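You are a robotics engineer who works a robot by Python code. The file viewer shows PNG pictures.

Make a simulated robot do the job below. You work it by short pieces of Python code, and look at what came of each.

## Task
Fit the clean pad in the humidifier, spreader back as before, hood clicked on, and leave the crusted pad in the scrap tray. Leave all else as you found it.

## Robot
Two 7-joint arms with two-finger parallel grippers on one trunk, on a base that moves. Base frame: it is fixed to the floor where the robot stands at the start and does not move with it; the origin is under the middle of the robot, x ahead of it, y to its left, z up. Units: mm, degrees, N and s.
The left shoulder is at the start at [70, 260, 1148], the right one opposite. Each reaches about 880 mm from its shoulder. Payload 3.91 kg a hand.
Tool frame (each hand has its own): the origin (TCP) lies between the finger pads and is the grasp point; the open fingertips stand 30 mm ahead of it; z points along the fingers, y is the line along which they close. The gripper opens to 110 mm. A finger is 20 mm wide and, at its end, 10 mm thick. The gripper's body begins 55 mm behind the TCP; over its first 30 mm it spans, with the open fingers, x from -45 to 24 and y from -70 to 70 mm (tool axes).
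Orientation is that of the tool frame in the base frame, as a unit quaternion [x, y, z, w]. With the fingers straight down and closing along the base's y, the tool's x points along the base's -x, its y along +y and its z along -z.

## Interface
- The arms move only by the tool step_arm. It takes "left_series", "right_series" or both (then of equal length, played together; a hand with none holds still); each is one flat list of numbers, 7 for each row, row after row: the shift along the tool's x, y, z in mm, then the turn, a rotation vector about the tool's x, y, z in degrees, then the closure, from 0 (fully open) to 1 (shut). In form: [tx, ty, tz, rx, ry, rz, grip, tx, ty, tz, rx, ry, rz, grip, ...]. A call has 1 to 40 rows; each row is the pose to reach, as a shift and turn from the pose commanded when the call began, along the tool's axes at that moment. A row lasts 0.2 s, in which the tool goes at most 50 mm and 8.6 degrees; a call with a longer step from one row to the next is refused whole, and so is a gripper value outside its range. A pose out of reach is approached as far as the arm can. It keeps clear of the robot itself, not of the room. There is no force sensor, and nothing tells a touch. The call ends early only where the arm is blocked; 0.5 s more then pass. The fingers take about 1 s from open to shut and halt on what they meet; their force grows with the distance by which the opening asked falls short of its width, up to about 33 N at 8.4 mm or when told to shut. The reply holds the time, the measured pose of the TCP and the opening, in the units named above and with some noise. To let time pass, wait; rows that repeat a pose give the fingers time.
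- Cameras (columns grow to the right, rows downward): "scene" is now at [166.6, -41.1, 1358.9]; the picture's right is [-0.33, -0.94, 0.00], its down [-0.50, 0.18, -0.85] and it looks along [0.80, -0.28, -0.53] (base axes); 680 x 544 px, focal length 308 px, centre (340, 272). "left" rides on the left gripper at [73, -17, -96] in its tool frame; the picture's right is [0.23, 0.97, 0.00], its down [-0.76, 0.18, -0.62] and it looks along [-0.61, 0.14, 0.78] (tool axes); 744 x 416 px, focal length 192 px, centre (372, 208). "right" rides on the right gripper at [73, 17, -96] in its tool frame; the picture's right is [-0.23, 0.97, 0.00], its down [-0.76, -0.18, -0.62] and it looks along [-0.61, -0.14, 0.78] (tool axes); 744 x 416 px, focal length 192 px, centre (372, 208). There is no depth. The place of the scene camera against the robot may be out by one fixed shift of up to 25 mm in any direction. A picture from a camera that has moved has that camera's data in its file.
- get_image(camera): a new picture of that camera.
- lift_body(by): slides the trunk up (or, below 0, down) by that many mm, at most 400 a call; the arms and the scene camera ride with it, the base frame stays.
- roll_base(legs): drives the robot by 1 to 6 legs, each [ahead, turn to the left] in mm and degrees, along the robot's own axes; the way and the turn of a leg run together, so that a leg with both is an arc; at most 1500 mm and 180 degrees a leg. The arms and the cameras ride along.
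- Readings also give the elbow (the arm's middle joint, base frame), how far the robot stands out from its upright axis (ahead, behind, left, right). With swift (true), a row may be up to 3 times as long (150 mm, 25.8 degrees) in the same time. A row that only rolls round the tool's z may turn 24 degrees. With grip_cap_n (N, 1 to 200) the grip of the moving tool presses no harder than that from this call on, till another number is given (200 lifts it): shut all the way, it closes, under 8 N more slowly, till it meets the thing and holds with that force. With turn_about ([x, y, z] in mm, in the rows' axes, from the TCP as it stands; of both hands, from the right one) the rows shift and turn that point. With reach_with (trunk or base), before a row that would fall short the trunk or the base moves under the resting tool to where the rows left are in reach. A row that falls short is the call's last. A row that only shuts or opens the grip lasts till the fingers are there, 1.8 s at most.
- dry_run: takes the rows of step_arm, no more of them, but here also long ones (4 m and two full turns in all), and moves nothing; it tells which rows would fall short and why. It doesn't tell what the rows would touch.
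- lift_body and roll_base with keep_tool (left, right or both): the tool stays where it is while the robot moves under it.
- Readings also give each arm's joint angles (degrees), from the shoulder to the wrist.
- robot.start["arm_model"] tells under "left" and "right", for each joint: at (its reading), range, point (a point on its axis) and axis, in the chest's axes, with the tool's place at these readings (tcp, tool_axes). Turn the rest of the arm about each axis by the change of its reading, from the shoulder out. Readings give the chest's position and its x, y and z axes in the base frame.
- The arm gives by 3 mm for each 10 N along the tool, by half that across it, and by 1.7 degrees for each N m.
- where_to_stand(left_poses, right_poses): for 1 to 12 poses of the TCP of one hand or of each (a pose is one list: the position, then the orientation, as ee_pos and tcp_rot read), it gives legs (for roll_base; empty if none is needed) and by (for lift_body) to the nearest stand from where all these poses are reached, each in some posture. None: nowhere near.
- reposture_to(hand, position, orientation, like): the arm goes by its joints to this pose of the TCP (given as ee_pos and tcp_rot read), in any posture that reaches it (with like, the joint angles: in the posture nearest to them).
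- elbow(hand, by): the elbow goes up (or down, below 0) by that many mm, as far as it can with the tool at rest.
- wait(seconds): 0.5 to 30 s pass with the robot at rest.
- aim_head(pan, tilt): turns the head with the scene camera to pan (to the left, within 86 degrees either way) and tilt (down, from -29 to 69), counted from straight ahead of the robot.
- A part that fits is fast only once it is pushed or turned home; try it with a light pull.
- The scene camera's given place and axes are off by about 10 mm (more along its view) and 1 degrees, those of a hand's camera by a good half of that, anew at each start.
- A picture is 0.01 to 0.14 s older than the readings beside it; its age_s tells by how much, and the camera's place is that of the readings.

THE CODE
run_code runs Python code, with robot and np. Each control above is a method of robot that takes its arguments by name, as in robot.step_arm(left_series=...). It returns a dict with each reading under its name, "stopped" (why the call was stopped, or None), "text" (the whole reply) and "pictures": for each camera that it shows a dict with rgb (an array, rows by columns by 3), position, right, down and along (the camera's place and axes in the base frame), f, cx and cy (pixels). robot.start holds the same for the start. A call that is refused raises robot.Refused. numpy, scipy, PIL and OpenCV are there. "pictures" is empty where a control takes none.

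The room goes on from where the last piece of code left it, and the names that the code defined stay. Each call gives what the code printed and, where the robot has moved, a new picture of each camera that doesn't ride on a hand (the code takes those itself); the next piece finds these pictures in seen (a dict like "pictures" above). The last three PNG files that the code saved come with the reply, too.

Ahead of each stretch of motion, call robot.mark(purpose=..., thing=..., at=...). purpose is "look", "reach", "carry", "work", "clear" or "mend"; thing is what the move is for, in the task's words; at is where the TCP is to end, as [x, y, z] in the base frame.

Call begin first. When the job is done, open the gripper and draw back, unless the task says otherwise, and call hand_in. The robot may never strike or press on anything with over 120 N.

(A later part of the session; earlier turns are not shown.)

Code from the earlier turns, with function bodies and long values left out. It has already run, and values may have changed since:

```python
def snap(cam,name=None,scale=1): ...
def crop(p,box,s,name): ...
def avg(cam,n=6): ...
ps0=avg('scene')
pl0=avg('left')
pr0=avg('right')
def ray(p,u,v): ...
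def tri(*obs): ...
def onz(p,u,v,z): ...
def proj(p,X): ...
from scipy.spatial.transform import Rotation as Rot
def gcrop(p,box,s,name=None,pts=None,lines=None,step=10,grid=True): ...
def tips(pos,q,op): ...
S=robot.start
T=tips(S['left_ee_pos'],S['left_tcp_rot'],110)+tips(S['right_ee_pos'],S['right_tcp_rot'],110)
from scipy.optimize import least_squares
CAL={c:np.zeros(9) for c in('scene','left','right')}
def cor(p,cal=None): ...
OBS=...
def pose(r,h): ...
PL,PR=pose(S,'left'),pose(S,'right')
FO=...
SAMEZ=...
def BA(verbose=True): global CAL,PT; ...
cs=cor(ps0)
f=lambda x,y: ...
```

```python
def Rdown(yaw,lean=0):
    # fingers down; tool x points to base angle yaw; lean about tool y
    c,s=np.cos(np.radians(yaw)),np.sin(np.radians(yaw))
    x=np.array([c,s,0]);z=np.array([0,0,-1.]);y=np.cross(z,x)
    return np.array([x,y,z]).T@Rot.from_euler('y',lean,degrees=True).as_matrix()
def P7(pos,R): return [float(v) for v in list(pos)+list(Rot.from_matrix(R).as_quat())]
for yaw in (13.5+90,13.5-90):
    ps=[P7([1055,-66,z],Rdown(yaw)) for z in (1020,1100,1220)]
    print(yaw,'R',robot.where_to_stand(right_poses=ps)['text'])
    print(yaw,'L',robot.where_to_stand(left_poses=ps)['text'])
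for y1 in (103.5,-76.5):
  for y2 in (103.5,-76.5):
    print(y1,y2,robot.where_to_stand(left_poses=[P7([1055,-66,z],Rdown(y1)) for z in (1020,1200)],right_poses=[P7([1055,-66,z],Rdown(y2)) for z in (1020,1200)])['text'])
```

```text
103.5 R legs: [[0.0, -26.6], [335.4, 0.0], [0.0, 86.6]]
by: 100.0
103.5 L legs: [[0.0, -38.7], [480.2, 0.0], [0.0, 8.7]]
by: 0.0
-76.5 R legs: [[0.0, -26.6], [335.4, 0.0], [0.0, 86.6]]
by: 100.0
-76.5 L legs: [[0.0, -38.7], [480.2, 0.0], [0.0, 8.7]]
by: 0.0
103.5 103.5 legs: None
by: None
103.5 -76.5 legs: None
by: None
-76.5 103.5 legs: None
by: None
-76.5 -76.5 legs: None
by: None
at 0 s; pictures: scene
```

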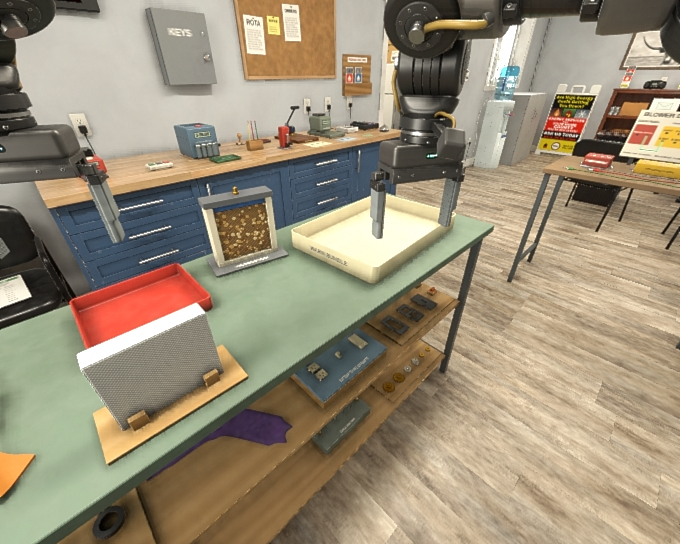

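```python
AM=S['arm_model']
def fk(h,q,full=False):
    m=AM[h];R=np.eye(3);t=np.zeros(3);pts=[];axs=[]
    for i in range(7):
        a=np.array(m['axis'][i]);a=a/np.linalg.norm(a);p=np.array(m['point'][i])
        pts.append(R@p+t);axs.append(R@a)
        Ri=Rot.from_rotvec(a*np.radians(q[i]-m['at'][i])).as_matrix()
        t=R@(p-Ri@p)+t;R=R@Ri
    o=R@np.array(m['tcp'])+t;Rt=R@np.array(m['tool_axes']).T
    return (o,Rt,np.array(pts),np.array(axs)) if full else (o,Rt)
def ik(h,pos,R,q0,w=0.02):
    rg=np.array(AM[h]['range']);mid=rg.mean(1);half=(rg[:,1]-rg[:,0])/2
    def f(q):
        o,Rt=fk(h,q)
        return np.r_[o-pos,Rot.from_matrix(Rt@R.T).as_rotvec(degrees=True)*5,w*(q-q0),1.5*((q-mid)/half)**5]
    s=least_squares(f,np.clip(q0,rg[:,0]+.5,rg[:,1]-.5),bounds=(rg[:,0]+.3,rg[:,1]-.3),max_nfev=60)
    return s.x,float(np.linalg.norm(s.fun[:6]))
def tochest(pos,R,b):
    Z=Rot.from_euler('z',b[2],degrees=True).as_matrix()
    return Z.T@(np.array(pos,float)-[b[0],b[1],b[3]]),Z.T@R
# max horizontal reach with vertical tool
q0=np.array(AM['left']['at'])
for dz in (-300,-200,-100,0):
  for brg in (0,30,50):
    q=q0.copy();best=None
    for d in range(480,720,20):
        pos=np.array([70+d*np.cos(np.radians(brg)),260+d*np.sin(np.radians(brg)),dz])
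        q,e=ik('left',pos,Rdown(brg+90),q)
        if e<2: best=(d,q.round())
    print(dz,brg,best)
```

```text
-300 0 (640, array([  93.,    2., -145.,   27.,  -60.,   49.,   38.]))
-300 30 (640, array([  92.,   31., -146.,   25.,  -62.,   49.,   36.]))
-300 50 (640, array([  92.,   50., -146.,   22.,  -63.,   50.,   34.]))
-200 0 (640, array([ 103.,    1., -147.,   30.,  -68.,   54.,   33.]))
-200 30 (620, array([ 108.,   36., -140.,   40.,  -75.,   39.,   32.]))
-200 50 (620, array([ 113.,   55., -144.,   35.,  -80.,   36.,   27.]))
-100 0 (600, array([ 119.,    7., -141.,   51.,  -72.,   51.,   38.]))
-100 30 (600, array([ 120.,   34., -147.,   43.,  -84.,   44.,   28.]))
-100 50 None
0 0 (560, array([ 132.,    7., -147.,   58.,  -74.,   60.,   38.]))
0 30 None
0 50 None
at 0 s; pictures: none, as the robot has not moved
```

```python
def uv(a): return np.array([np.cos(np.radians(a)),np.sin(np.radians(a)),0.])
Z=np.array([0,0,1.])
H=np.array([1055,-66,0.]);TR=np.array([885.5,200,0.]);CP=np.array([598,112,0.])
def Rlay(az,slope,flip=False):
    z=uv(az)*np.cos(np.radians(slope))-Z*np.sin(np.radians(slope))
    x=uv(az+90)*(-1 if flip else 1); return np.array([x,np.cross(z,x),z]).T
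PS={'hood':(H+1040*Z,Rdown(103.5)),'old':(H+990*Z,Rdown(103.5)),'up':(H+1200*Z,Rdown(103.5)),
'layF':(TR-21*uv(23)+942*Z,Rlay(23,35)),
'layS':(TR-15*uv(-67)+942*Z,Rlay(-67,35)),'layS2':(TR-15*uv(-67)+942*Z,Rlay(-67,35,True)),
'new':(CP+985*Z,Rdown(112.5)),'newup':(CP+1050*Z,Rdown(112.5)),
'park1':(np.array([880,-110,885.]),Rdown(103.5)),'park2':(np.array([780,-150,885.]),Rdown(103.5))}
def test(b):
    print('base',b,'edge dist',round(499-b[0]*.913-b[1]*.409))
    for n,(p,R) in PS.items():
        pc,Rc=tochest(p,R,b);best=None
        for s0 in ([100,40,-130,50,-70,40,35],[60,60,-90,90,-30,40,35],[30,60,-60,90,0,0,-60],[30,60,-60,90,0,0,100]):
            q,e=ik('left',pc,Rc,np.array(s0,float),0.005)
            if best is None or e<best[1]-1: best=(q,e)
        print('  ',n,best[0].round(),round(best[1],1))
test([375,-300,-30,1380]); test([340,-250,-15,1380])
for ks in (['hood','up','layF','new','park1','park2'],['hood','up','layS','new','park1','park2'],['hood','up','layS2','new','park1','park2']):
    print(ks,robot.where_to_stand(left_poses=[P7(*PS[k]) for k in ks])['text'])
```

```text
base [375, -300, -30, 1380] edge dist 279
   hood [  97.   65. -118.   88.  -69.    4.   67.] 0.0
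   old [  86.   63. -112.   84.  -65.    1.   64.] 0.0
   up [ 131.   61. -138.   93.  -79.   18.   69.] 0.0
   layF [-31.  81. -66. 109.  74. -51.   1.] 0.0
   layS [-40.  72. -40.  47.  60.  60.  -2.] 0.0
   layS2 [-42.  65.  18.  46. -63.  60.  84.] 0.0
   new [  76.  133. -141.  140.  -35.  -34.   36.] 0.0
   newup [  36.  124. -131.  144.   -0.  -25.   31.] 14.7
   park1 [  59.   64. -101.  110.  -56.  -25.   83.] 0.0
   park2 [  57.   56. -107.  125.  -60.  -39.  104.] 0.0
base [340, -250, -15, 1380] edge dist 291
   hood [  93.   27. -120.   56.  -67.   18.   61.] 0.0
   old [  86.   25. -116.   49.  -65.   15.   57.] 0.0
   up [ 113.   25. -131.   63.  -72.   33.   64.] 0.0
   layF [ 28.  73. -97. 111.  51. -61.  -7.] 0.0
   layS [ 37.  78. -94.  68.  11.  50. -33.] 0.0
   layS2 [  3.  68. -19.  59. -55.  43. 103.] 0.0
   new [  93.   87. -147.  144.  -50.  -40.   79.] 13.5
   newup [-49. 126. -35. 144.  -0. -27.  66.] 47.7
   park1 [  72.   34. -109.   89.  -61.  -15.   82.] 0.0
   park2 [  71.   30. -113.  106.  -63.  -25.  103.] 0.0
['hood', 'up', 'layF', 'new', 'park1', 'park2'] legs: [[0.0, -45.0], [636.4, 0.0], [0.0, 45.0]]
by: 100.0
['hood', 'up', 'layS', 'new', 'park1', 'park2'] legs: [[0.0, -45.0], [530.3, 0.0], [0.0, 30.0]]
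by: 100.0
['hood', 'up', 'layS2', 'new', 'park1', 'park2'] legs: [[0.0, -45.0], [530.3, 0.0], [0.0, 30.0]]
by: 100.0
at 0 s; pictures: scene
```

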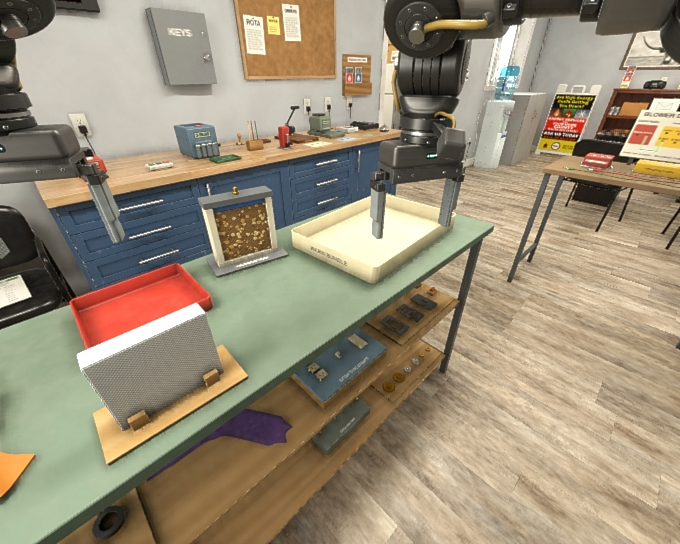

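```python
test([375,-375,-15,1330]); test([430,-450,-5,1330]); test([400,-400,-15,1280])
```

```text
base [375, -375, -15, 1330] edge dist 310
   hood [ 103.   45. -123.   73.  -69.   15.   56.] 0.0
   old [  95.   45. -119.   69.  -67.   12.   54.] 0.0
   up [ 125.   40. -138.   73.  -76.   32.   55.] 0.0
   layF [  28.   92. -101.  110.   40.  -45.   11.] 0.0
   layS [ 14.  81. -73.  48.  22.  73. -24.] 0.0
   layS2 [ 33.  75. -72.  33. -55.  77.  92.] 0.0
   new [  43.  118. -101.  138.  -36.  -20.   46.] 0.0
   newup [ 26. 128. -86. 144. -30. -12.  47.] 0.0
   park1 [  76.   55. -110.  107.  -62.  -16.   77.] 0.0
   park2 [  74.   51. -114.  125.  -64.  -29.   98.] 0.0
base [430, -450, -5, 1330] edge dist 290
   hood [ 102.   41. -123.   74.  -69.   16.   51.] 0.0
   old [  95.   41. -119.   70.  -67.   12.   49.] 0.0
   up [ 124.   36. -136.   74.  -75.   33.   50.] 0.0
   layF [  35.   91. -100.  103.   30.  -34.   10.] 0.0
   layS [ 44.  67. -98.  22.  -0.  92. -43.] 0.0
   layS2 [  46.   66. -100.   20.  -10.   93.  129.] 0.0
   new [ 56. 117. -99. 130. -49. -12.  34.] 0.0
   newup [ 49. 124. -84. 135. -54.  -3.  38.] 0.0
   park1 [  76.   54. -110.  107.  -62.  -16.   69.] 0.0
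   park2 [  73.   53. -114.  127.  -64.  -30.   87.] 0.0
base [400, -400, -15, 1280] edge dist 297
   hood [ 113.   50. -128.   82.  -72.   17.   58.] 0.0
   old [ 104.   51. -123.   80.  -70.   13.   57.] 0.0
   up [ 135.   41. -143.   77.  -79.   36.   52.] 0.0
   layF [  32.  101. -105.  115.   38.  -41.   11.] 0.0
   layS [-14.  86. -48.  50.  38.  76. -11.] 0.0
   layS2 [ 32.  82. -71.  39. -59.  79.  89.] 0.0
   new [ 33. 129. -97. 139. -28. -11.  39.] 0.0
   newup [ 41. 140. -85. 143. -44.   0.  43.] 0.0
   park1 [  85.   62. -114.  117.  -66.  -15.   81.] 0.0
   park2 [  84.   56. -120.  137.  -67.  -28.  105.] 0.0
at 0 s; pictures: none, as the robot has not moved
```

```python
def sim(legs,x=-0.9,y=-3.6,h=0.2):
    for s,a in legs:
        c=s if abs(a)<1e-6 else s*np.sin(np.radians(a/2))/np.radians(a/2)
        x+=c*np.cos(np.radians(h+a/2));y+=c*np.sin(np.radians(h+a/2));h+=a
    return np.array([x,y,h])
mk=lambda v:[[60,v[0]],[v[1],0],[130,-12.2-v[0]]]
s=least_squares(lambda v:sim(mk(v))[:2]-[398,-400],[-50,400]);legs=[[round(float(a),1),round(float(b),1)] for a,b in mk(s.x)];print(legs,sim(legs))
def show(r):
    print({k:r[k] for k in r if k in('stopped','clock','left_ee_pos','left_tcp_rot','left_opening','left_joint angles','left_elbow','robot x, y, heading','chest position')})
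robot.mark(purpose='reach',thing='humidifier hood',at=[1020,-373,1370])
r=robot.lift_body(by=180);show(r)
r=robot.roll_base(legs=legs);show(r)
robot.mark(purpose='look',thing='humidifier',at=r['left_ee_pos'])
r=robot.aim_head(pan=50,tilt=46);print(r['text'])
```

```text
[[60.0, -52.1], [386.3, 0.0], [130.0, 39.9]] [ 397.70701328 -400.27356441  -12.        ]
{'stopped': None, 'clock': 2.8, 'left_ee_pos': [601.0, 155.5, 1368.8], 'left_tcp_rot': [0.0, 1.0, 0.0, -0.001], 'left_opening': 110.2, 'left_joint angles': [134.6, -3.4, -140.4, 53.6, -83.7, 64.9, 128.9], 'left_elbow': [356.5, 218.5, 1575.6], 'robot x, y, heading': [-0.9, -3.6, 0.2], 'chest position': [0.8, -0.4, 1328.8]}
{'stopped': None, 'clock': 9.6, 'left_ee_pos': [1003.7, -403.5, 1370.8], 'left_tcp_rot': [0.129, 0.992, 0.001, 0.0], 'left_opening': 110.2, 'left_joint angles': [134.6, -3.6, -140.5, 53.3, -83.8, 65.1, 128.8], 'left_elbow': [783.0, -281.4, 1574.6], 'robot x, y, heading': [382.4, -397.4, -14.9], 'chest position': [382.2, -400.3, 1327.3]}
clock: 11.4
left_ee_pos: [1004.8, -402.4, 1369.0]
left_tcp_rot: [0.128, 0.992, 0.0, -0.001]
left_opening: 110.2
left_joint angles: [134.6, -3.6, -140.5, 53.3, -83.8, 65.1, 128.8]
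left_elbow: [782.1, -278.1, 1575.6]
right_ee_pos: [837.7, -838.1, 1338.7]
right_tcp_rot: [0.129, 0.992, 0.0, 0.0]
right_opening: 110.0
right_joint angles: [138.7, 25.0, -129.8, 81.5, -83.8, 44.4, 133.2]
right_elbow: [589.2, -863.0, 1578.9]
trunk travel left (down, up): [-838.0, 102.0]
robot x, y, heading: [382.3, -397.4, -14.8]
stands out: [655.0, 284.0, 324.0, 483.0]
chest position: [383.6, -398.5, 1327.0]
chest axes: [[0.9667, -0.256, -0.0001], [0.256, 0.9667, 0.0002], [0.0, -0.0002, 1.0]]
head pan, tilt: [50.1, 45.9]
at 11 s; pictures: scene
```

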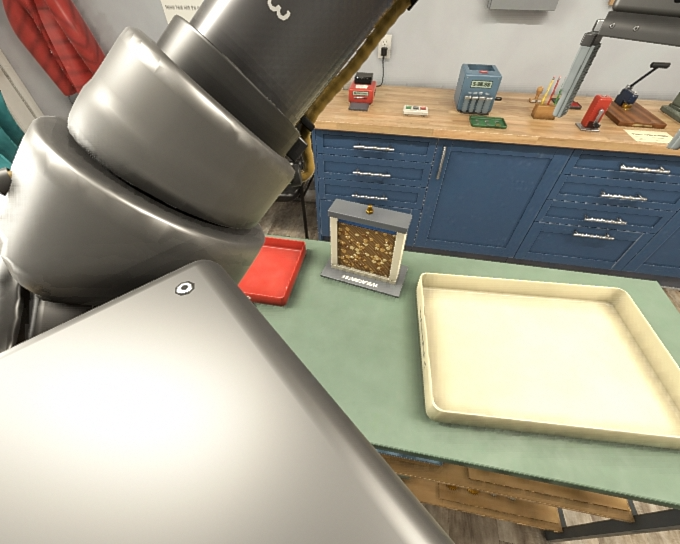

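```python
def pic(cam,n=4):
    rs=[robot.get_image(camera=cam) for i in range(n)]
    ps=[q['pictures'][cam] for q in rs]
    p=dict(ps[-1]); p['rgb']=np.mean([q['rgb'].astype(float) for q in ps],0).round().astype(np.uint8)
    for k in('position','right','down','along'): p[k]=np.mean([q[k] for q in ps],0)
    p['cam']=cam; p['heading']=HEAD; p['keys']=list(rs[0]); return p
HEAD=-14.8
ps1=pic('scene');pl1=pic('left');pr1=pic('right');print(ps1['keys'],ps1['position'])
gcrop(ps1,(310,190,420,305),10,'a')
gcrop(pl1,(0,0,744,416),2,'b',step=50)
gcrop(pr1,(0,0,744,416),2,'c',step=50)
```

```text
['stopped', 'text', 'taken', 'pictures'] [ 521.1 -348.5 1511.2]
at 11 s; pictures: a.png, b.png, c.png
```

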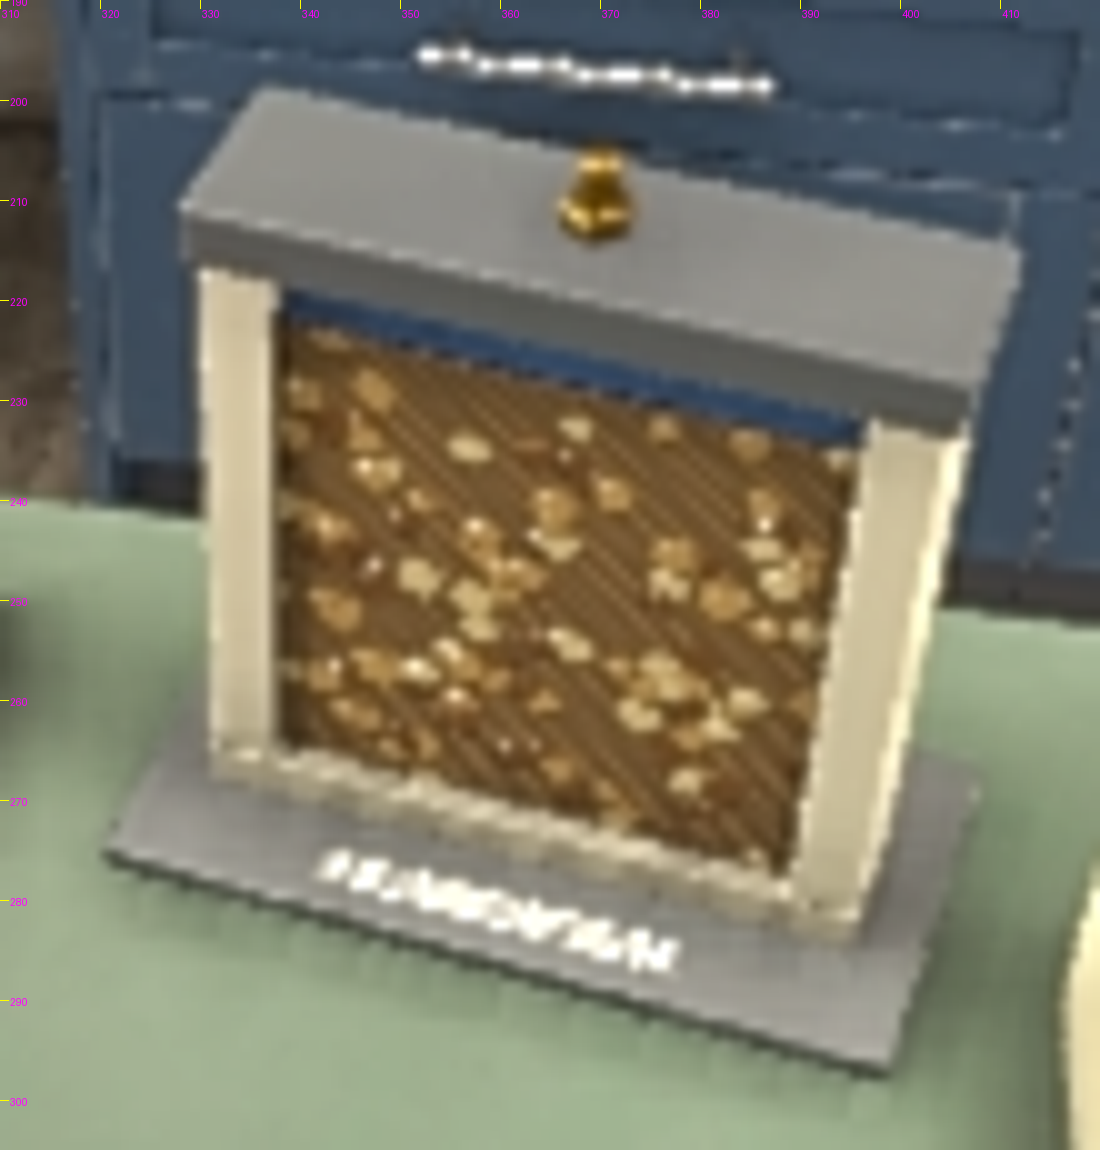

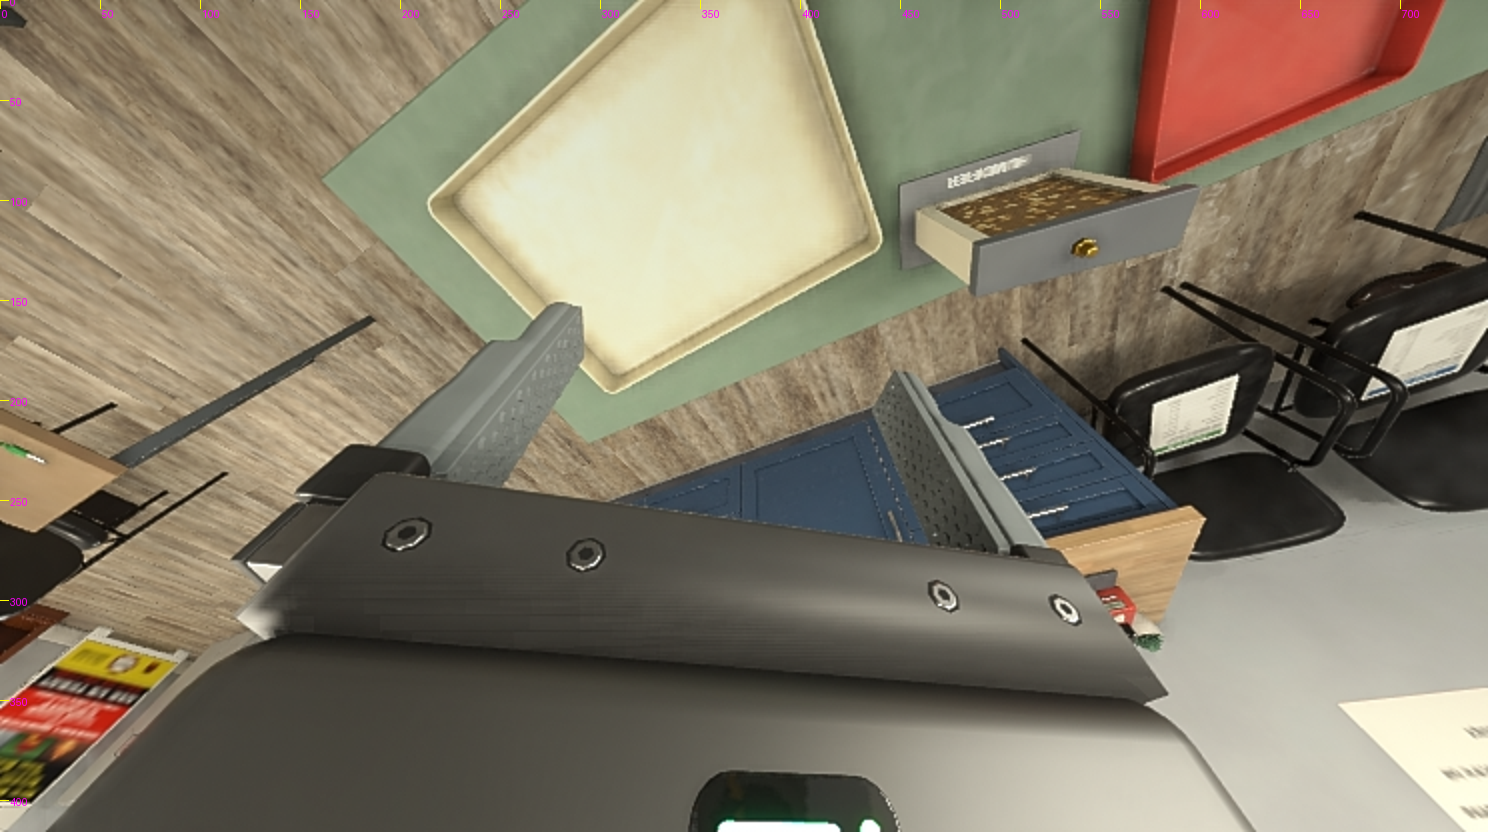

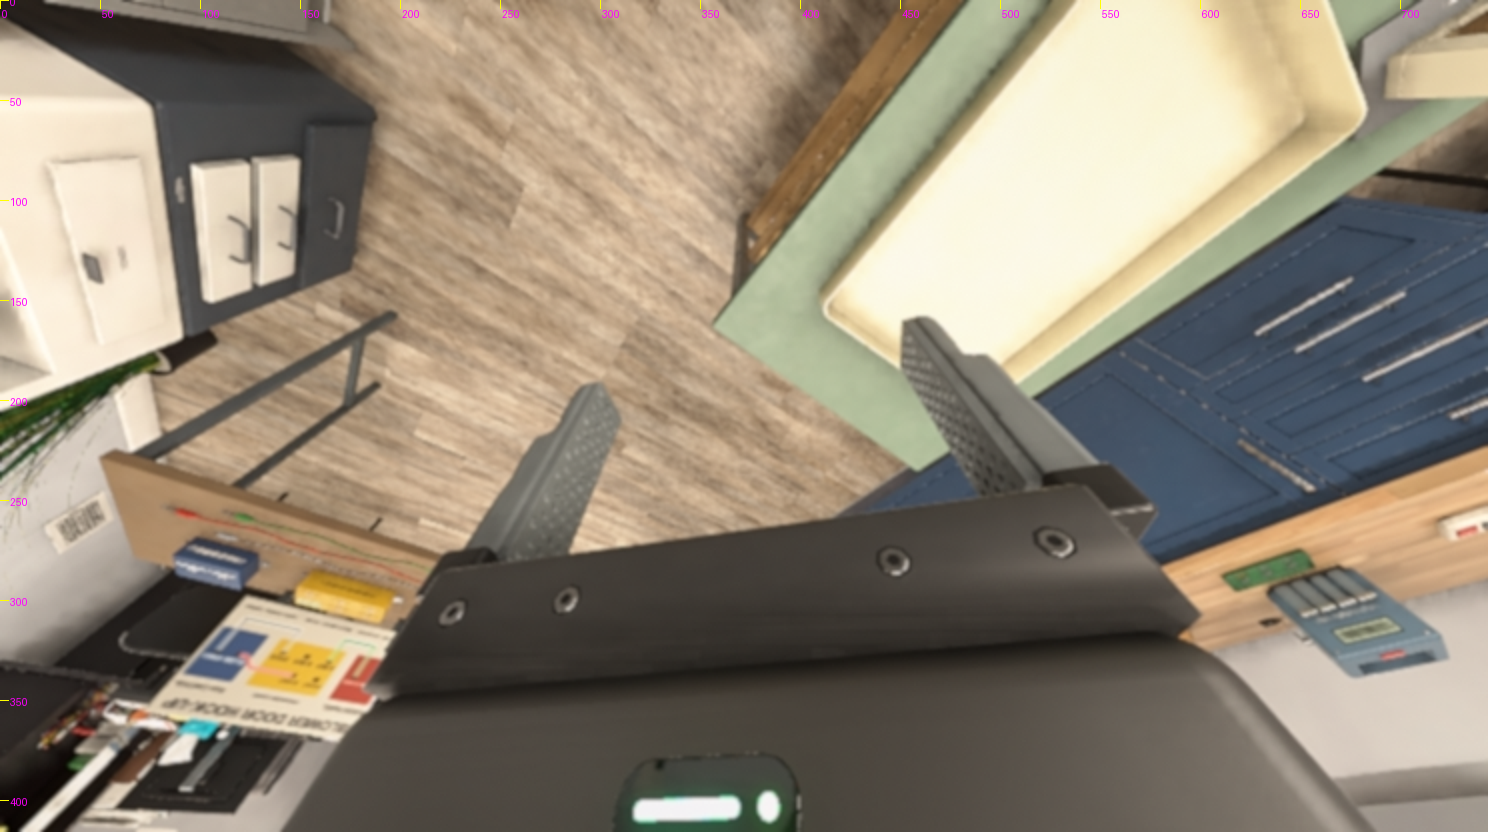

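```python
gcrop(pl1,(440,55,610,155),8,'a')
```

```text
at 11 s; pictures: a.png
```

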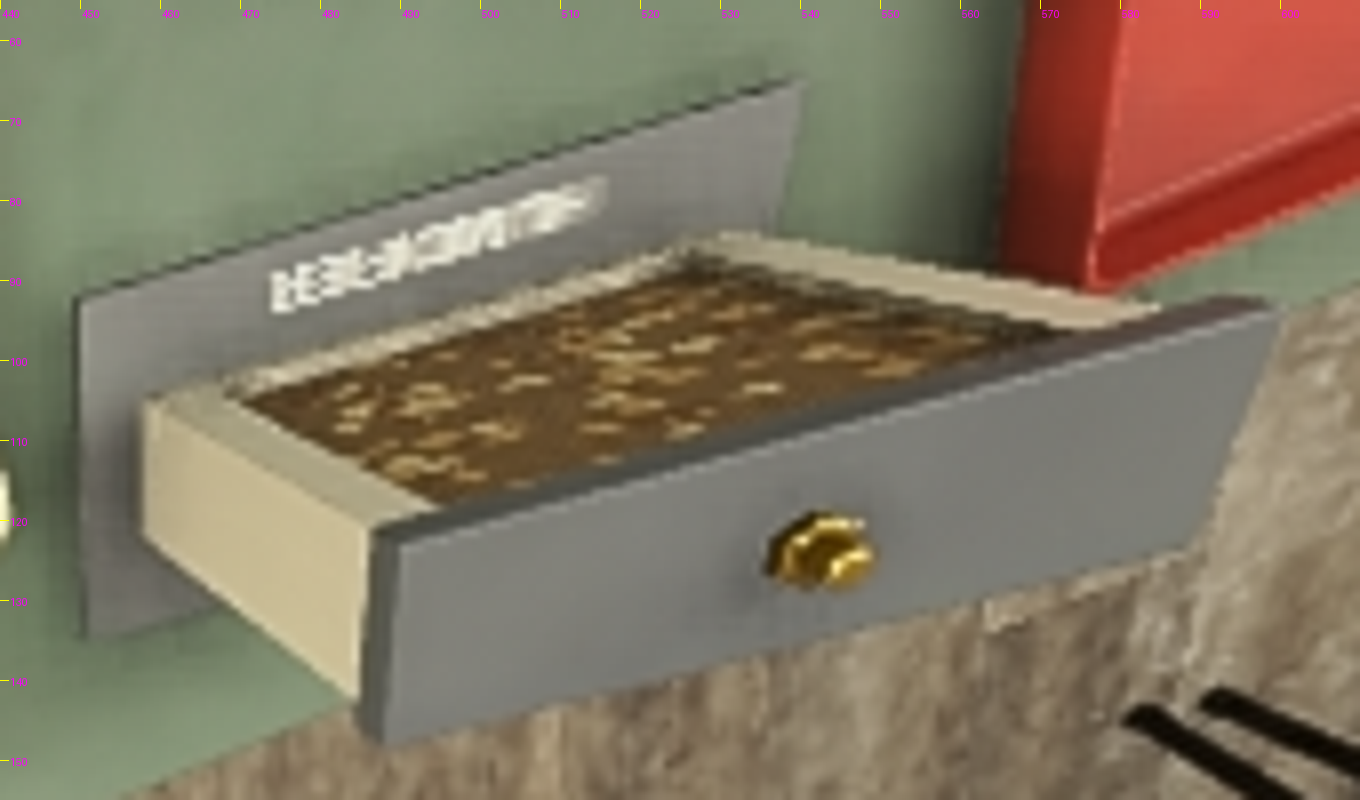

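```python
f0=lambda x,y:(ps0,180+x/9,170+y/9)
f1=lambda x,y:(ps1,310+x/10,190+y/10)
f2=lambda x,y:(pl1,440+x/8,55+y/8)
OBS['hbNL']+=[f1(100,848),f2(803,82)]
OBS['hbNR']=[f0(980,752),f1(890,1068),f2(80,300)]
OBS['hbFR']=[f1(987,772),f2(86,642)]
OBS['hNL']=[f0(212,312),f1(180,210),f2(1282,308)]
OBS['hFL']=[f0(160,255),f1(262,84),f2(1198,541)]
OBS['hFR']=[f0(765,140),f1(1025,248),f2(385,748)]
OBS['hNR']=[f0(833,185),f1(978,388),f2(400,545)]
OBS['hNRb']=[f0(830,236),f1(970,432),f2(372,528)]
OBS['postNR']=[f0(882,722),f1(853,945),f2(143,403)]
OBS['postNL']=[f0(358,873),f1(212,778),f2(735,230)]
OBS['bench1']=[(ps0,494,225.5),(pl1,160.5,89.5),(pr1,356,162)]
OBS['bench2']=[(ps1,657,281),(pl1,294.5,221),(pr1,459,235.5)]
SAMEZ=[(['sNL','sNR','sFL','sFR'],0.5),(['pNL','pNR','pFL','pFR'],0.7),(['tFL','tFR','tNR','tNL'],1),(['hbNL','hbFL','hbNR','hbFR','postNR','postNL'],0.5),(['pbNR','pbNL','sNL'],1),(['hNL','hFL','hFR','hNR'],.4),(['bench1','bench2'],.5)]
BA()
```

```text
sNL [503.7 196.5 856.4] [[-0.3, -0.1], [-0.2, -0.1]]
sNR [591.8 -16.5 856.1] [[0.2, -0.1], [-0.1, -0.2], [0.7, 0.3]]
sFL [604.4 239.  856.3] [[0.1, 0.0], [0.2, 0.0]]
sFR [693.   26.4 856.2] [[-0.1, -0.3], [-0.1, -0.3]]
pNL [ 549.   182.4 1006.3] [[-0.2, -0.3], [-0.0, -0.2]]
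pNR [ 613.6   25.8 1006.3] [[0.1, 0.2], [-0.1, -0.2], [0.2, 0.5]]
pFL [ 581.8  196.8 1006.6] [[0.2, 0.0], [0.3, 0.0]]
pFR [ 646.8   39.8 1007. ] [[0.1, 0.3], [0.1, 0.3], [-0.1, -0.2]]
pbNR [614.7  26.5 858.4] [[-0.0, 0.4], [-0.1, 0.2]]
pbNL [549.2 182.4 859. ] [[1.2, 0.5], [0.8, 0.4]]
tFL [929.7 353.6 889.7] [[0.1, -0.6], [1.0, 0.1], [-0.2, -0.8]]
tFR [1028.1  125.6  889.5] [[-0.1, 0.1], [-0.1, 0.1]]
tNR [834.6  42.  889.5] [[-0.4, 1.4], [-0.6, -0.1], [0.0, 0.7]]
tNL [736.6 267.5 889.4] [[-0.2, 0.3], [0.1, -0.2]]
hbNL [970.9  28.9 861.4] [[0.0, 0.1], [-0.4, 1.1], [0.6, -0.1], [0.7, -0.3]]
hbFL [1082.5   57.4  861.5] [[-0.4, -0.2], [-0.4, -0.1]]
cNL [ 780.5 -374.7  914.9] [[1.2, -0.7], [0.3, -0.5], [0.3, 0.3]]
hbNR [1022.4 -188.4  861.6] [[-0.2, 0.2], [0.0, 0.0], [-0.1, -0.0]]
hbFR [1136.9 -161.4  861.5] [[0.1, -0.3], [-0.1, -0.2]]
hNL [1005.2   18.8 1058.9] [[-0.2, -0.7], [0.6, -0.0], [0.2, -0.2]]
hFL [1056.9   33.3 1059.1] [[-0.1, -0.1], [-0.2, 0.5], [-0.1, 0.2]]
hFR [1102.1 -152.7 1059.1] [[-0.2, 0.2], [-0.2, 0.1], [-0.3, 0.0]]
hNR [1049.3 -166.4 1059. ] [[-0.1, -0.0], [-0.1, -0.1], [-0.2, -0.1]]
hNRb [1050.3 -165.3 1043.4] [[0.4, -0.5], [-0.6, 0.5], [0.1, 0.4]]
postNR [1055.1 -160.2  861.7] [[-0.2, 0.4], [-0.2, -0.0], [-0.4, 0.1]]
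postNL [1010.2   20.5  861.7] [[-0.5, 1.0], [-0.0, -0.3], [-1.6, -0.2]]
bench1 [ 985.2 -978.   847. ] [[0.6, -0.0], [0.1, -0.3], [0.5, 0.6]]
bench2 [1489.5 -754.6  847. ] [[0.2, 0.1], [0.5, 0.7], [-0.1, -0.7]]
f [-0.3 -0.2] f [-0.2  0.1] f [-0.3  0.2] f [-0.3  0. ] f [0.3 0.2] f [-0.1 -0.3] f [ 0.2 -0.5] f [-0.2 -0.2] f [0.2 0.4] f [0.1 0.2] f [-0.3 -0.5] f [ 0.3 -0.1] f [-0.1 -0.6] f [-0.1  0.4] f [-0.1 -0.1] f [-0.6 -0.7] 
{'scene': array([ -2.14,   1.22,  10.61,  -0.44,   0.51,   0.74,  -6.58,  -7.85,
       -14.03]), 'left': array([ 1.95, -1.28,  3.53, -0.25, -0.15,  0.53,  0.  ,  0.  ,  0.  ]), 'right': array([-4.51, -4.31,  0.15,  0.04,  0.14, -0.16,  0.  ,  0.  ,  0.  ])} [-0.46  0.91 -1.13 -0.61] 35.38733401504247
at 11 s; pictures: none, as the robot has not moved
```

```python
from scipy.spatial.transform import Slerp
from scipy.interpolate import PchipInterpolator
ps=[robot.get_image(camera='left') for i in range(6)]
print([q['pictures']['left']['position'] for q in ps]); print(ps[0]['text'],ps[0]['taken'])
last=r
CMD=[np.array([1004.3,-402.9,1369.7]),Rot.from_quat([0.1285,0.992,0,0]).as_matrix(),0.0]
def G(op): return float(np.clip(1-op/110,0,1))
def path(wps,v=170,w=30,ease=True,start=None):
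    """wps: list of (pos,R,grip); smooth path through them, returns list of poses at 0.2 s"""
    st=start or CMD
    W=[(np.array(st[0],float),st[1],st[2])]+[(np.array(p,float),R,g) for p,R,g in wps]
    T=[0]
    for a,b in zip(W,W[1:]):
        ang=np.degrees(Rot.from_matrix(a[1].T@b[1]).magnitude())
        T.append(T[-1]+max(np.linalg.norm(b[0]-a[0])/v,ang/w,0.02))
    T=np.array(T);P=PchipInterpolator(T,np.array([x[0] for x in W]));Sl=Slerp(T,Rot.from_matrix([x[1] for x in W]))
    tot=T[-1];ta=min(0.6,tot) if ease else 0
    n=max(1,int(np.ceil((tot+ta)/0.2)));out=[]
    for i in range(1,n+1):
        t=(tot+ta)*i/n
        if ta and t<ta: s=t*t/(2*ta)
        elif ta and t>tot: s=tot-(tot+ta-t)**2/(2*ta)
        else: s=t-ta/2
        s=min(max(s,0),tot)
        out.append((P(s),Sl(s).as_matrix(),float(np.interp(s,T,[x[2] for x in W]))))
    return out
def rows(poses):
    o,R=CMD[0],CMD[1];out=[]
    for p,Q,g in poses:
        out+=list(R.T@(p-o))+list(Rot.from_matrix(R.T@Q).as_rotvec(degrees=True))+[g]
    return [round(float(x),3) for x in out]
def dry(poses):
    r=robot.dry_run(left_series=rows(poses[:40]));print(len(poses),r['text']);return r
def go(poses,**kw):
    global last
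    for i in range(0,len(poses),40):
        ch=poses[i:i+40]
        last=robot.step_arm(left_series=rows(ch),**kw)
        if last['stopped']:
            print('STOPPED',last['text']);return last
        CMD[:]=[np.array(ch[-1][0]),ch[-1][1],ch[-1][2]]
    o,R=pose(last,'left')
    print('t',last['clock'],'pos',o,'err',(o-CMD[0]).round(1),'rot err',Rot.from_matrix(R@CMD[1].T).as_rotvec(degrees=True).round(2),'open',last['left_opening'],'q',last['left_joint angles'],'elb',last['left_elbow'],'chest',last['chest position'])
    return last
H=np.array([1053.4,-66.8,0]);HY=13.6
RH=Rdown(HY+90)
pp=path([(H+1150*Z,RH,G(85))],v=190,w=30)
dry(pp)
dry([(H+1150*Z,RH,0),(H+1074*Z,RH,0),(H+990*Z,RH,0),(H+1220*Z,RH,0),(np.array([880,-110,885.]),RH,0),(CP+1100*Z,Rdown(112.5),0),(CP+985*Z,Rdown(112.5),0)])
```

```text
[array([ 931.6, -400.8, 1465.8]), array([ 931.6, -400.8, 1465.8]), array([ 931.6, -400.8, 1465.8]), array([ 931.6, -400.8, 1465.8]), array([ 931.6, -400.8, 1465.8]), array([ 931.6, -400.8, 1465.8])]
taken 
14 every row is in reach
7 every row is in reach
at 11 s; pictures: scene
```

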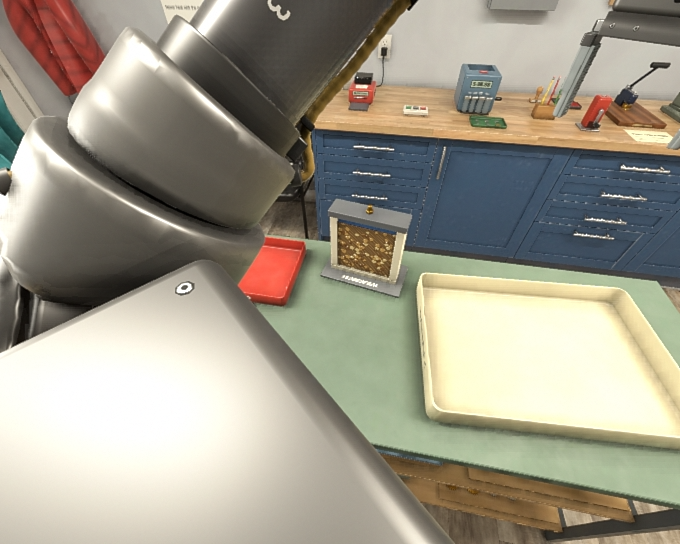

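```python
robot.mark(purpose='reach',thing='hood',at=[1053,-67,1074])
go(pp)
pl2=pic('left');ps2=pic('scene')
hc=[PT[k] for k in('hNL','hFL','hFR','hNR')]
gcrop(cor(pl2),(172,0,572,330),4,'a',pts=hc+[PT['hbNL'],PT['hbFL']],step=20)
gcrop(cor(ps2),(280,60,460,310),5,'b',pts=hc)
print(pl2['position'],pl2['right'],pl2['down'],pl2['along'])
```

```text
t 14.6 pos [1054.6  -65.4 1152.7] err [1.2 1.4 2.7] rot err [-0.09  0.07 -0.28] open 85.4 q [123.2, 44.2, -138.8, 77.7, -71.2, 27.7, 56.2] elb [826.8, 12.2, 1461.4] chest [384.2, -397.8, 1325.9]
[1.0224e+03 2.0000e-01 1.2480e+03] [ 8.955e-01  4.450e-01 -3.000e-04] [ 0.3477 -0.6992  0.6247] [ 0.2778 -0.5595 -0.7809]
at 15 s; pictures: scene, a.png, b.png
```

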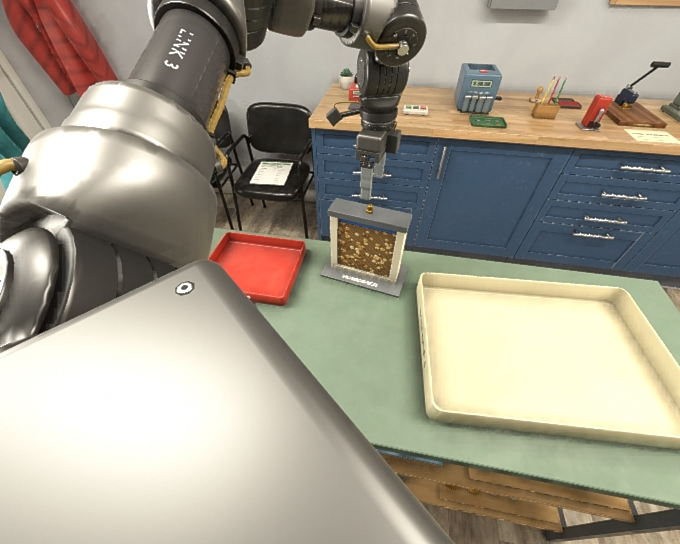

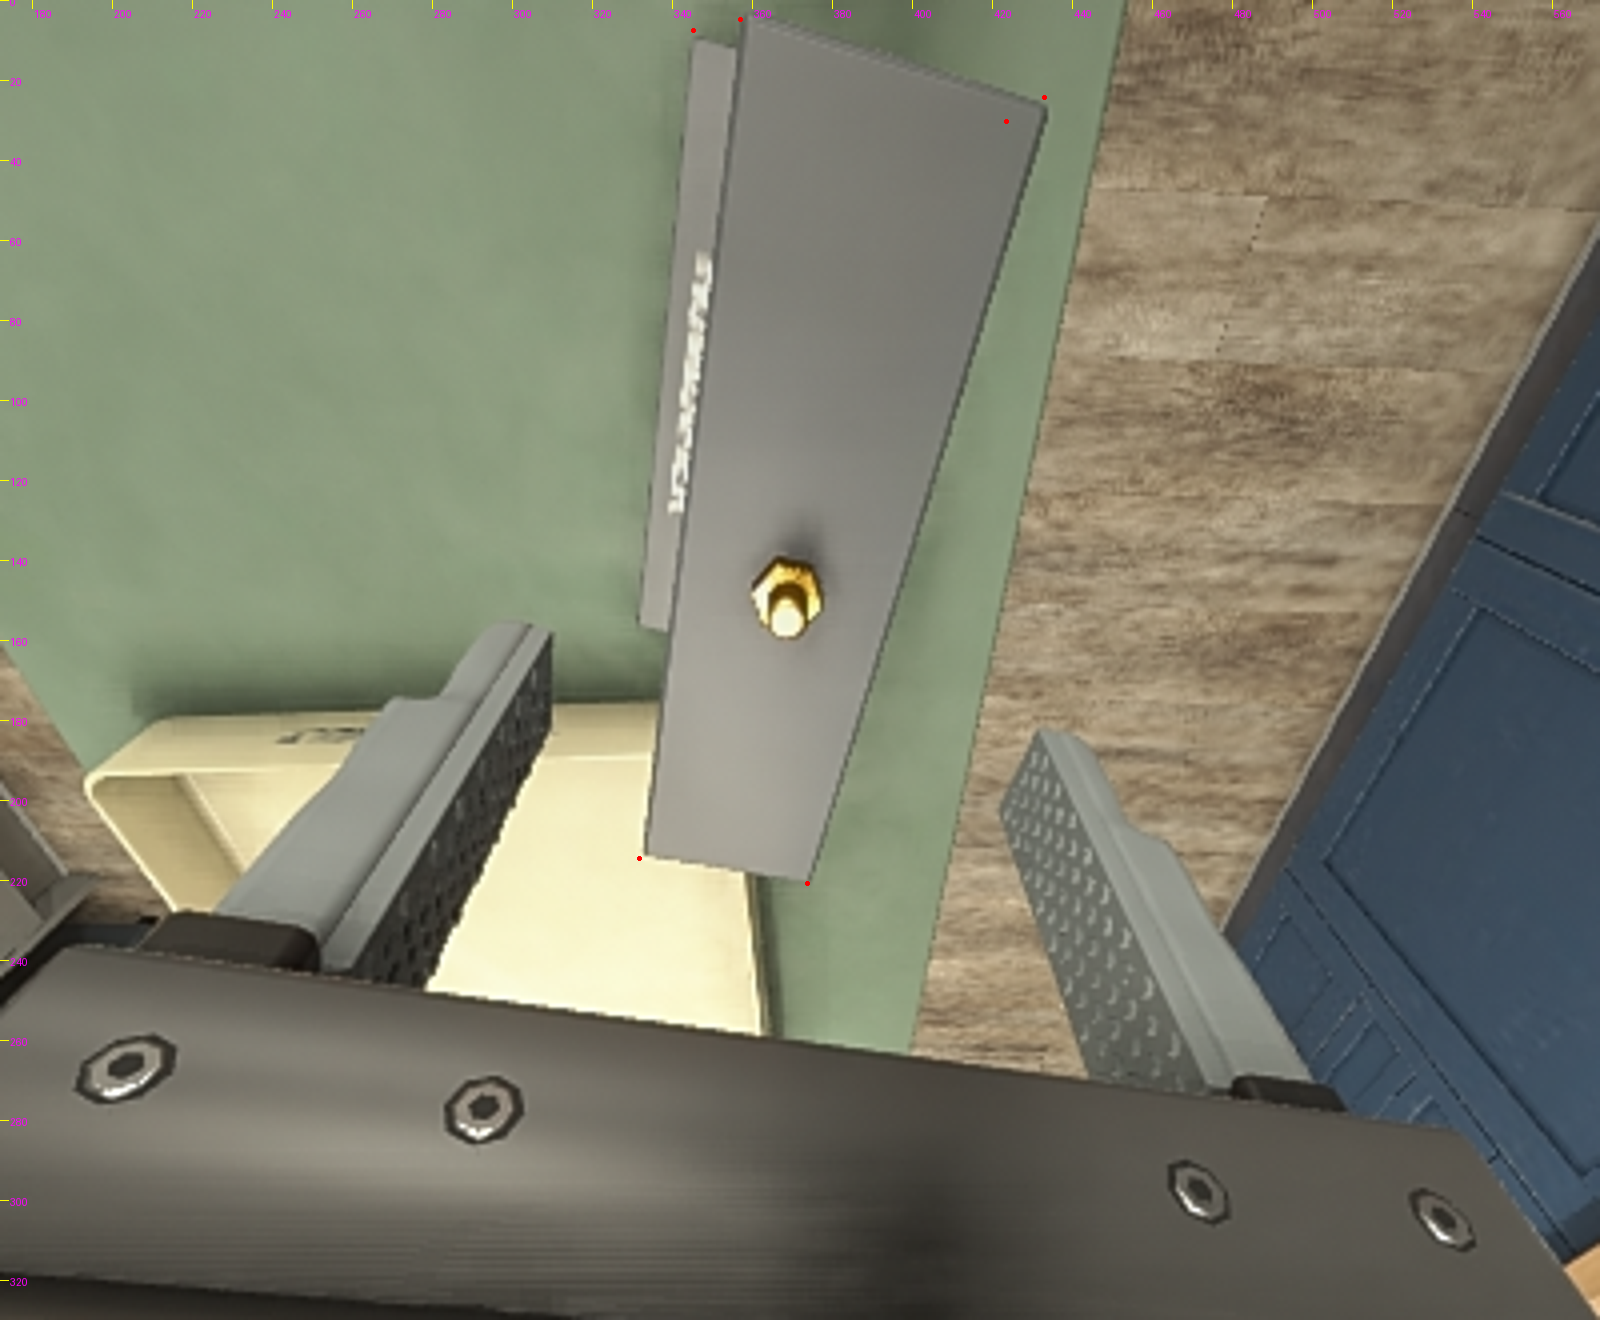

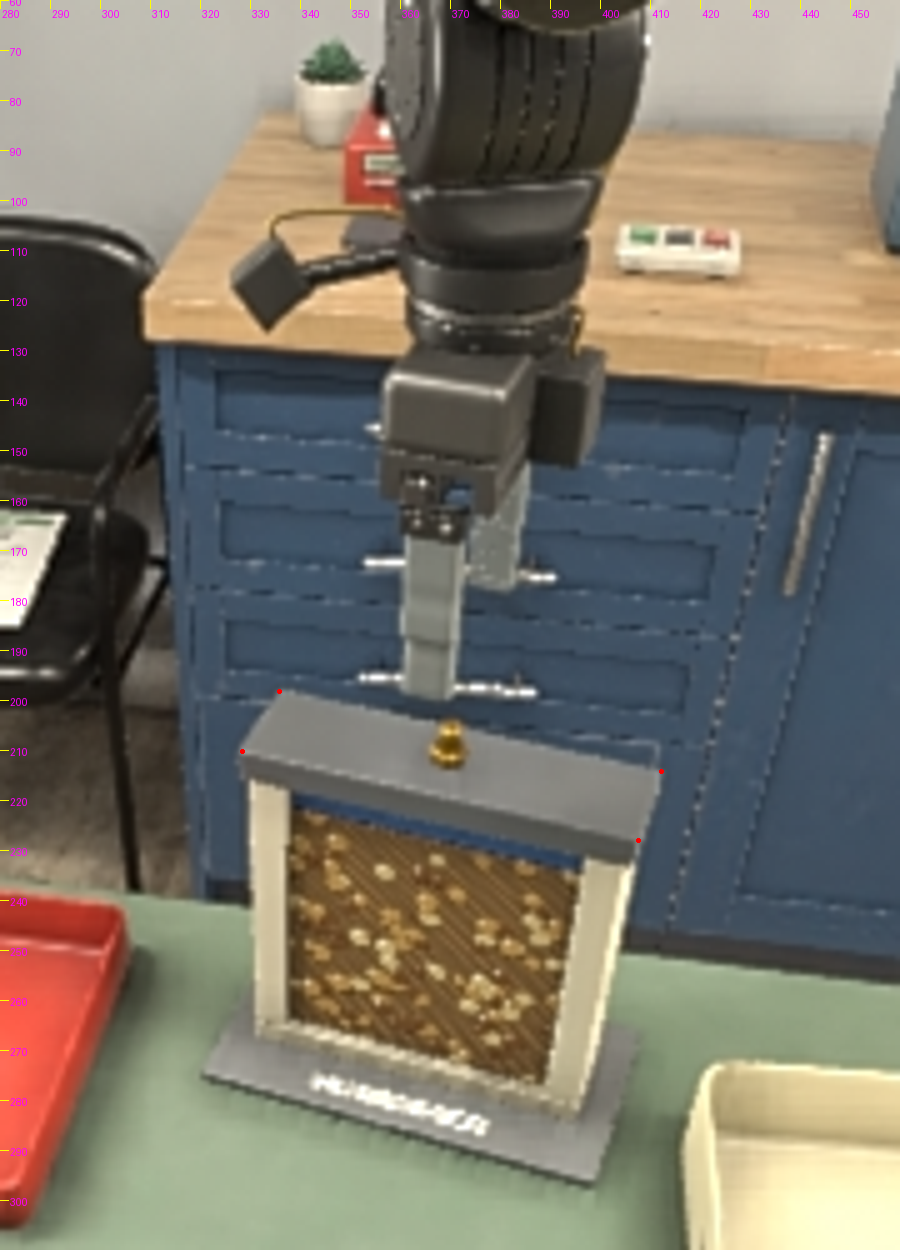

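```python
f3=lambda x,y:(pl2,172+x/4,y/4)
OBS['hNL']+=[f3(744,22)];OBS['hFL']+=[f3(1048,114)];OBS['hFR']+=[f3(808,881)];OBS['hNR']+=[f3(644,854)]
OBS['hbNL']+=[f3(695,38)];OBS['hbNR']+=[f3(640,622)]
P2=pose(last,'left')
FO+=[(pl2,P2,1,-1,0,85.2,310,158.8),(pl2,P2,-1,-1,0,85.2,309.8,182),(pl2,P2,1,1,0,85.2,432,183),(pl2,P2,-1,1,0,85.2,422,202.5),
(ps2,P2,1,-1,1,85.2,360,198.6),(ps2,P2,-1,-1,1,85.2,370,200),(ps2,P2,-1,1,0,85.2,383,178)]
BA(False)
def rect(names):
    P=np.array([PT[k] for k in names]);c=P.mean(0);l=(P[0]+P[1]-P[2]-P[3])/2;n=(P[1]+P[2]-P[0]-P[3])/2
    print(names[0],'c',c.round(1),'len',np.linalg.norm(l).round(1),'wid',np.linalg.norm(n).round(1),'yaw',(np.degrees(np.arctan2(l[1],l[0]))-90).round(2),np.degrees(np.arctan2(n[1],n[0])).round(1));return c
rect(['hNL','hFL','hFR','hNR']);rect(['hbNL','hbFL','hbFR','hbNR']);rect(['pNL','pFL','pFR','pNR']);rect(['tNL','tFL','tFR','tNR']);print(PT['hNRb'],PT['bench1'],PT['sNR'])
```

```text
{'scene': array([ -3.57,   1.31,  11.67,  -0.51,   0.56,   0.7 ,  -6.96,  -8.85,
       -13.1 ]), 'left': array([ 1.26, -1.99,  2.74, -0.31, -0.17,  0.54,  0.  ,  0.  ,  0.  ]), 'right': array([-4.37, -4.16, -0.35,  0.08,  0.09, -0.18,  0.  ,  0.  ,  0.  ])} [-0.48  1.08 -1.14 -0.59] 48.43849204676921
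hNL c [1053.4  -66.7 1057.8] len 190.4 wid 54.5 yaw 13.44 14.1
hbNL c [1053.4  -66.3  860.3] len 223.4 wid 117.1 yaw 13.55 13.6
pNL c [ 597.1  110.4 1007.1] len 169.4 wid 35.9 yaw 22.46 23.3
tNL c [881.5 196.3 889.9] len 246.8 wid 210.8 yaw 23.4 23.7
[1049.90747705 -165.39680638 1042.59580259] [ 984.41709146 -978.52199601  847.18924894] [591.11671699 -17.04104256 856.68770131]
at 15 s; pictures: none, as the robot has not moved
```

```python
CMD[0]=CMD[0]+[0.8,0.9,2.0];CMD[1]=Rot.from_euler('z',-0.15,degrees=True).as_matrix()@CMD[1]
H=np.array([1053.4,-66.7,0]);HY=13.5;RH=Rdown(HY+90)
go(path([(H+1072*Z,RH,G(70))],v=110)+[(H+1072*Z,RH,1.0)])
pl3=pic('left');P3=pose(last,'left')
robot.mark(purpose='work',thing='hood',at=[1053,-67,1097])
go(path([(H+1097*Z,RH,1)],v=35))
pl4=pic('left');ps4=pic('scene');P4=pose(last,'left')
gcrop(cor(pl3),(172,0,572,330),3,'a',step=20)
gcrop(cor(pl4),(172,0,572,330),3,'b',step=20)
gcrop(cor(ps4),(300,160,440,310),7,'c',pts=[PT[k] for k in('hNL','hFL','hFR','hNR','hbNL','hbNR')])
```

```text
t 17.3 pos [1053.   -69.2 1069.7] err [-0.4 -2.5 -2.3] rot err [-0.11  0.23 -0.1 ] open 55.5 q [110.7, 47.1, -131.0, 77.5, -68.0, 19.2, 57.3] elb [841.5, 19.6, 1406.1] chest [384.2, -397.8, 1328.2]
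t 18.9 pos [1054.8  -66.5 1094.9] err [ 1.4  0.2 -2.1] rot err [-0.11  0.23 -0.1 ] open 55.5 q [113.3, 46.8, -130.8, 76.7, -70.8, 20.7, 56.0] elb [838.3, 18.0, 1416.8] chest [384.4, -397.9, 1328.2]
at 19 s; pictures: scene, a.png, b.png, c.png
```

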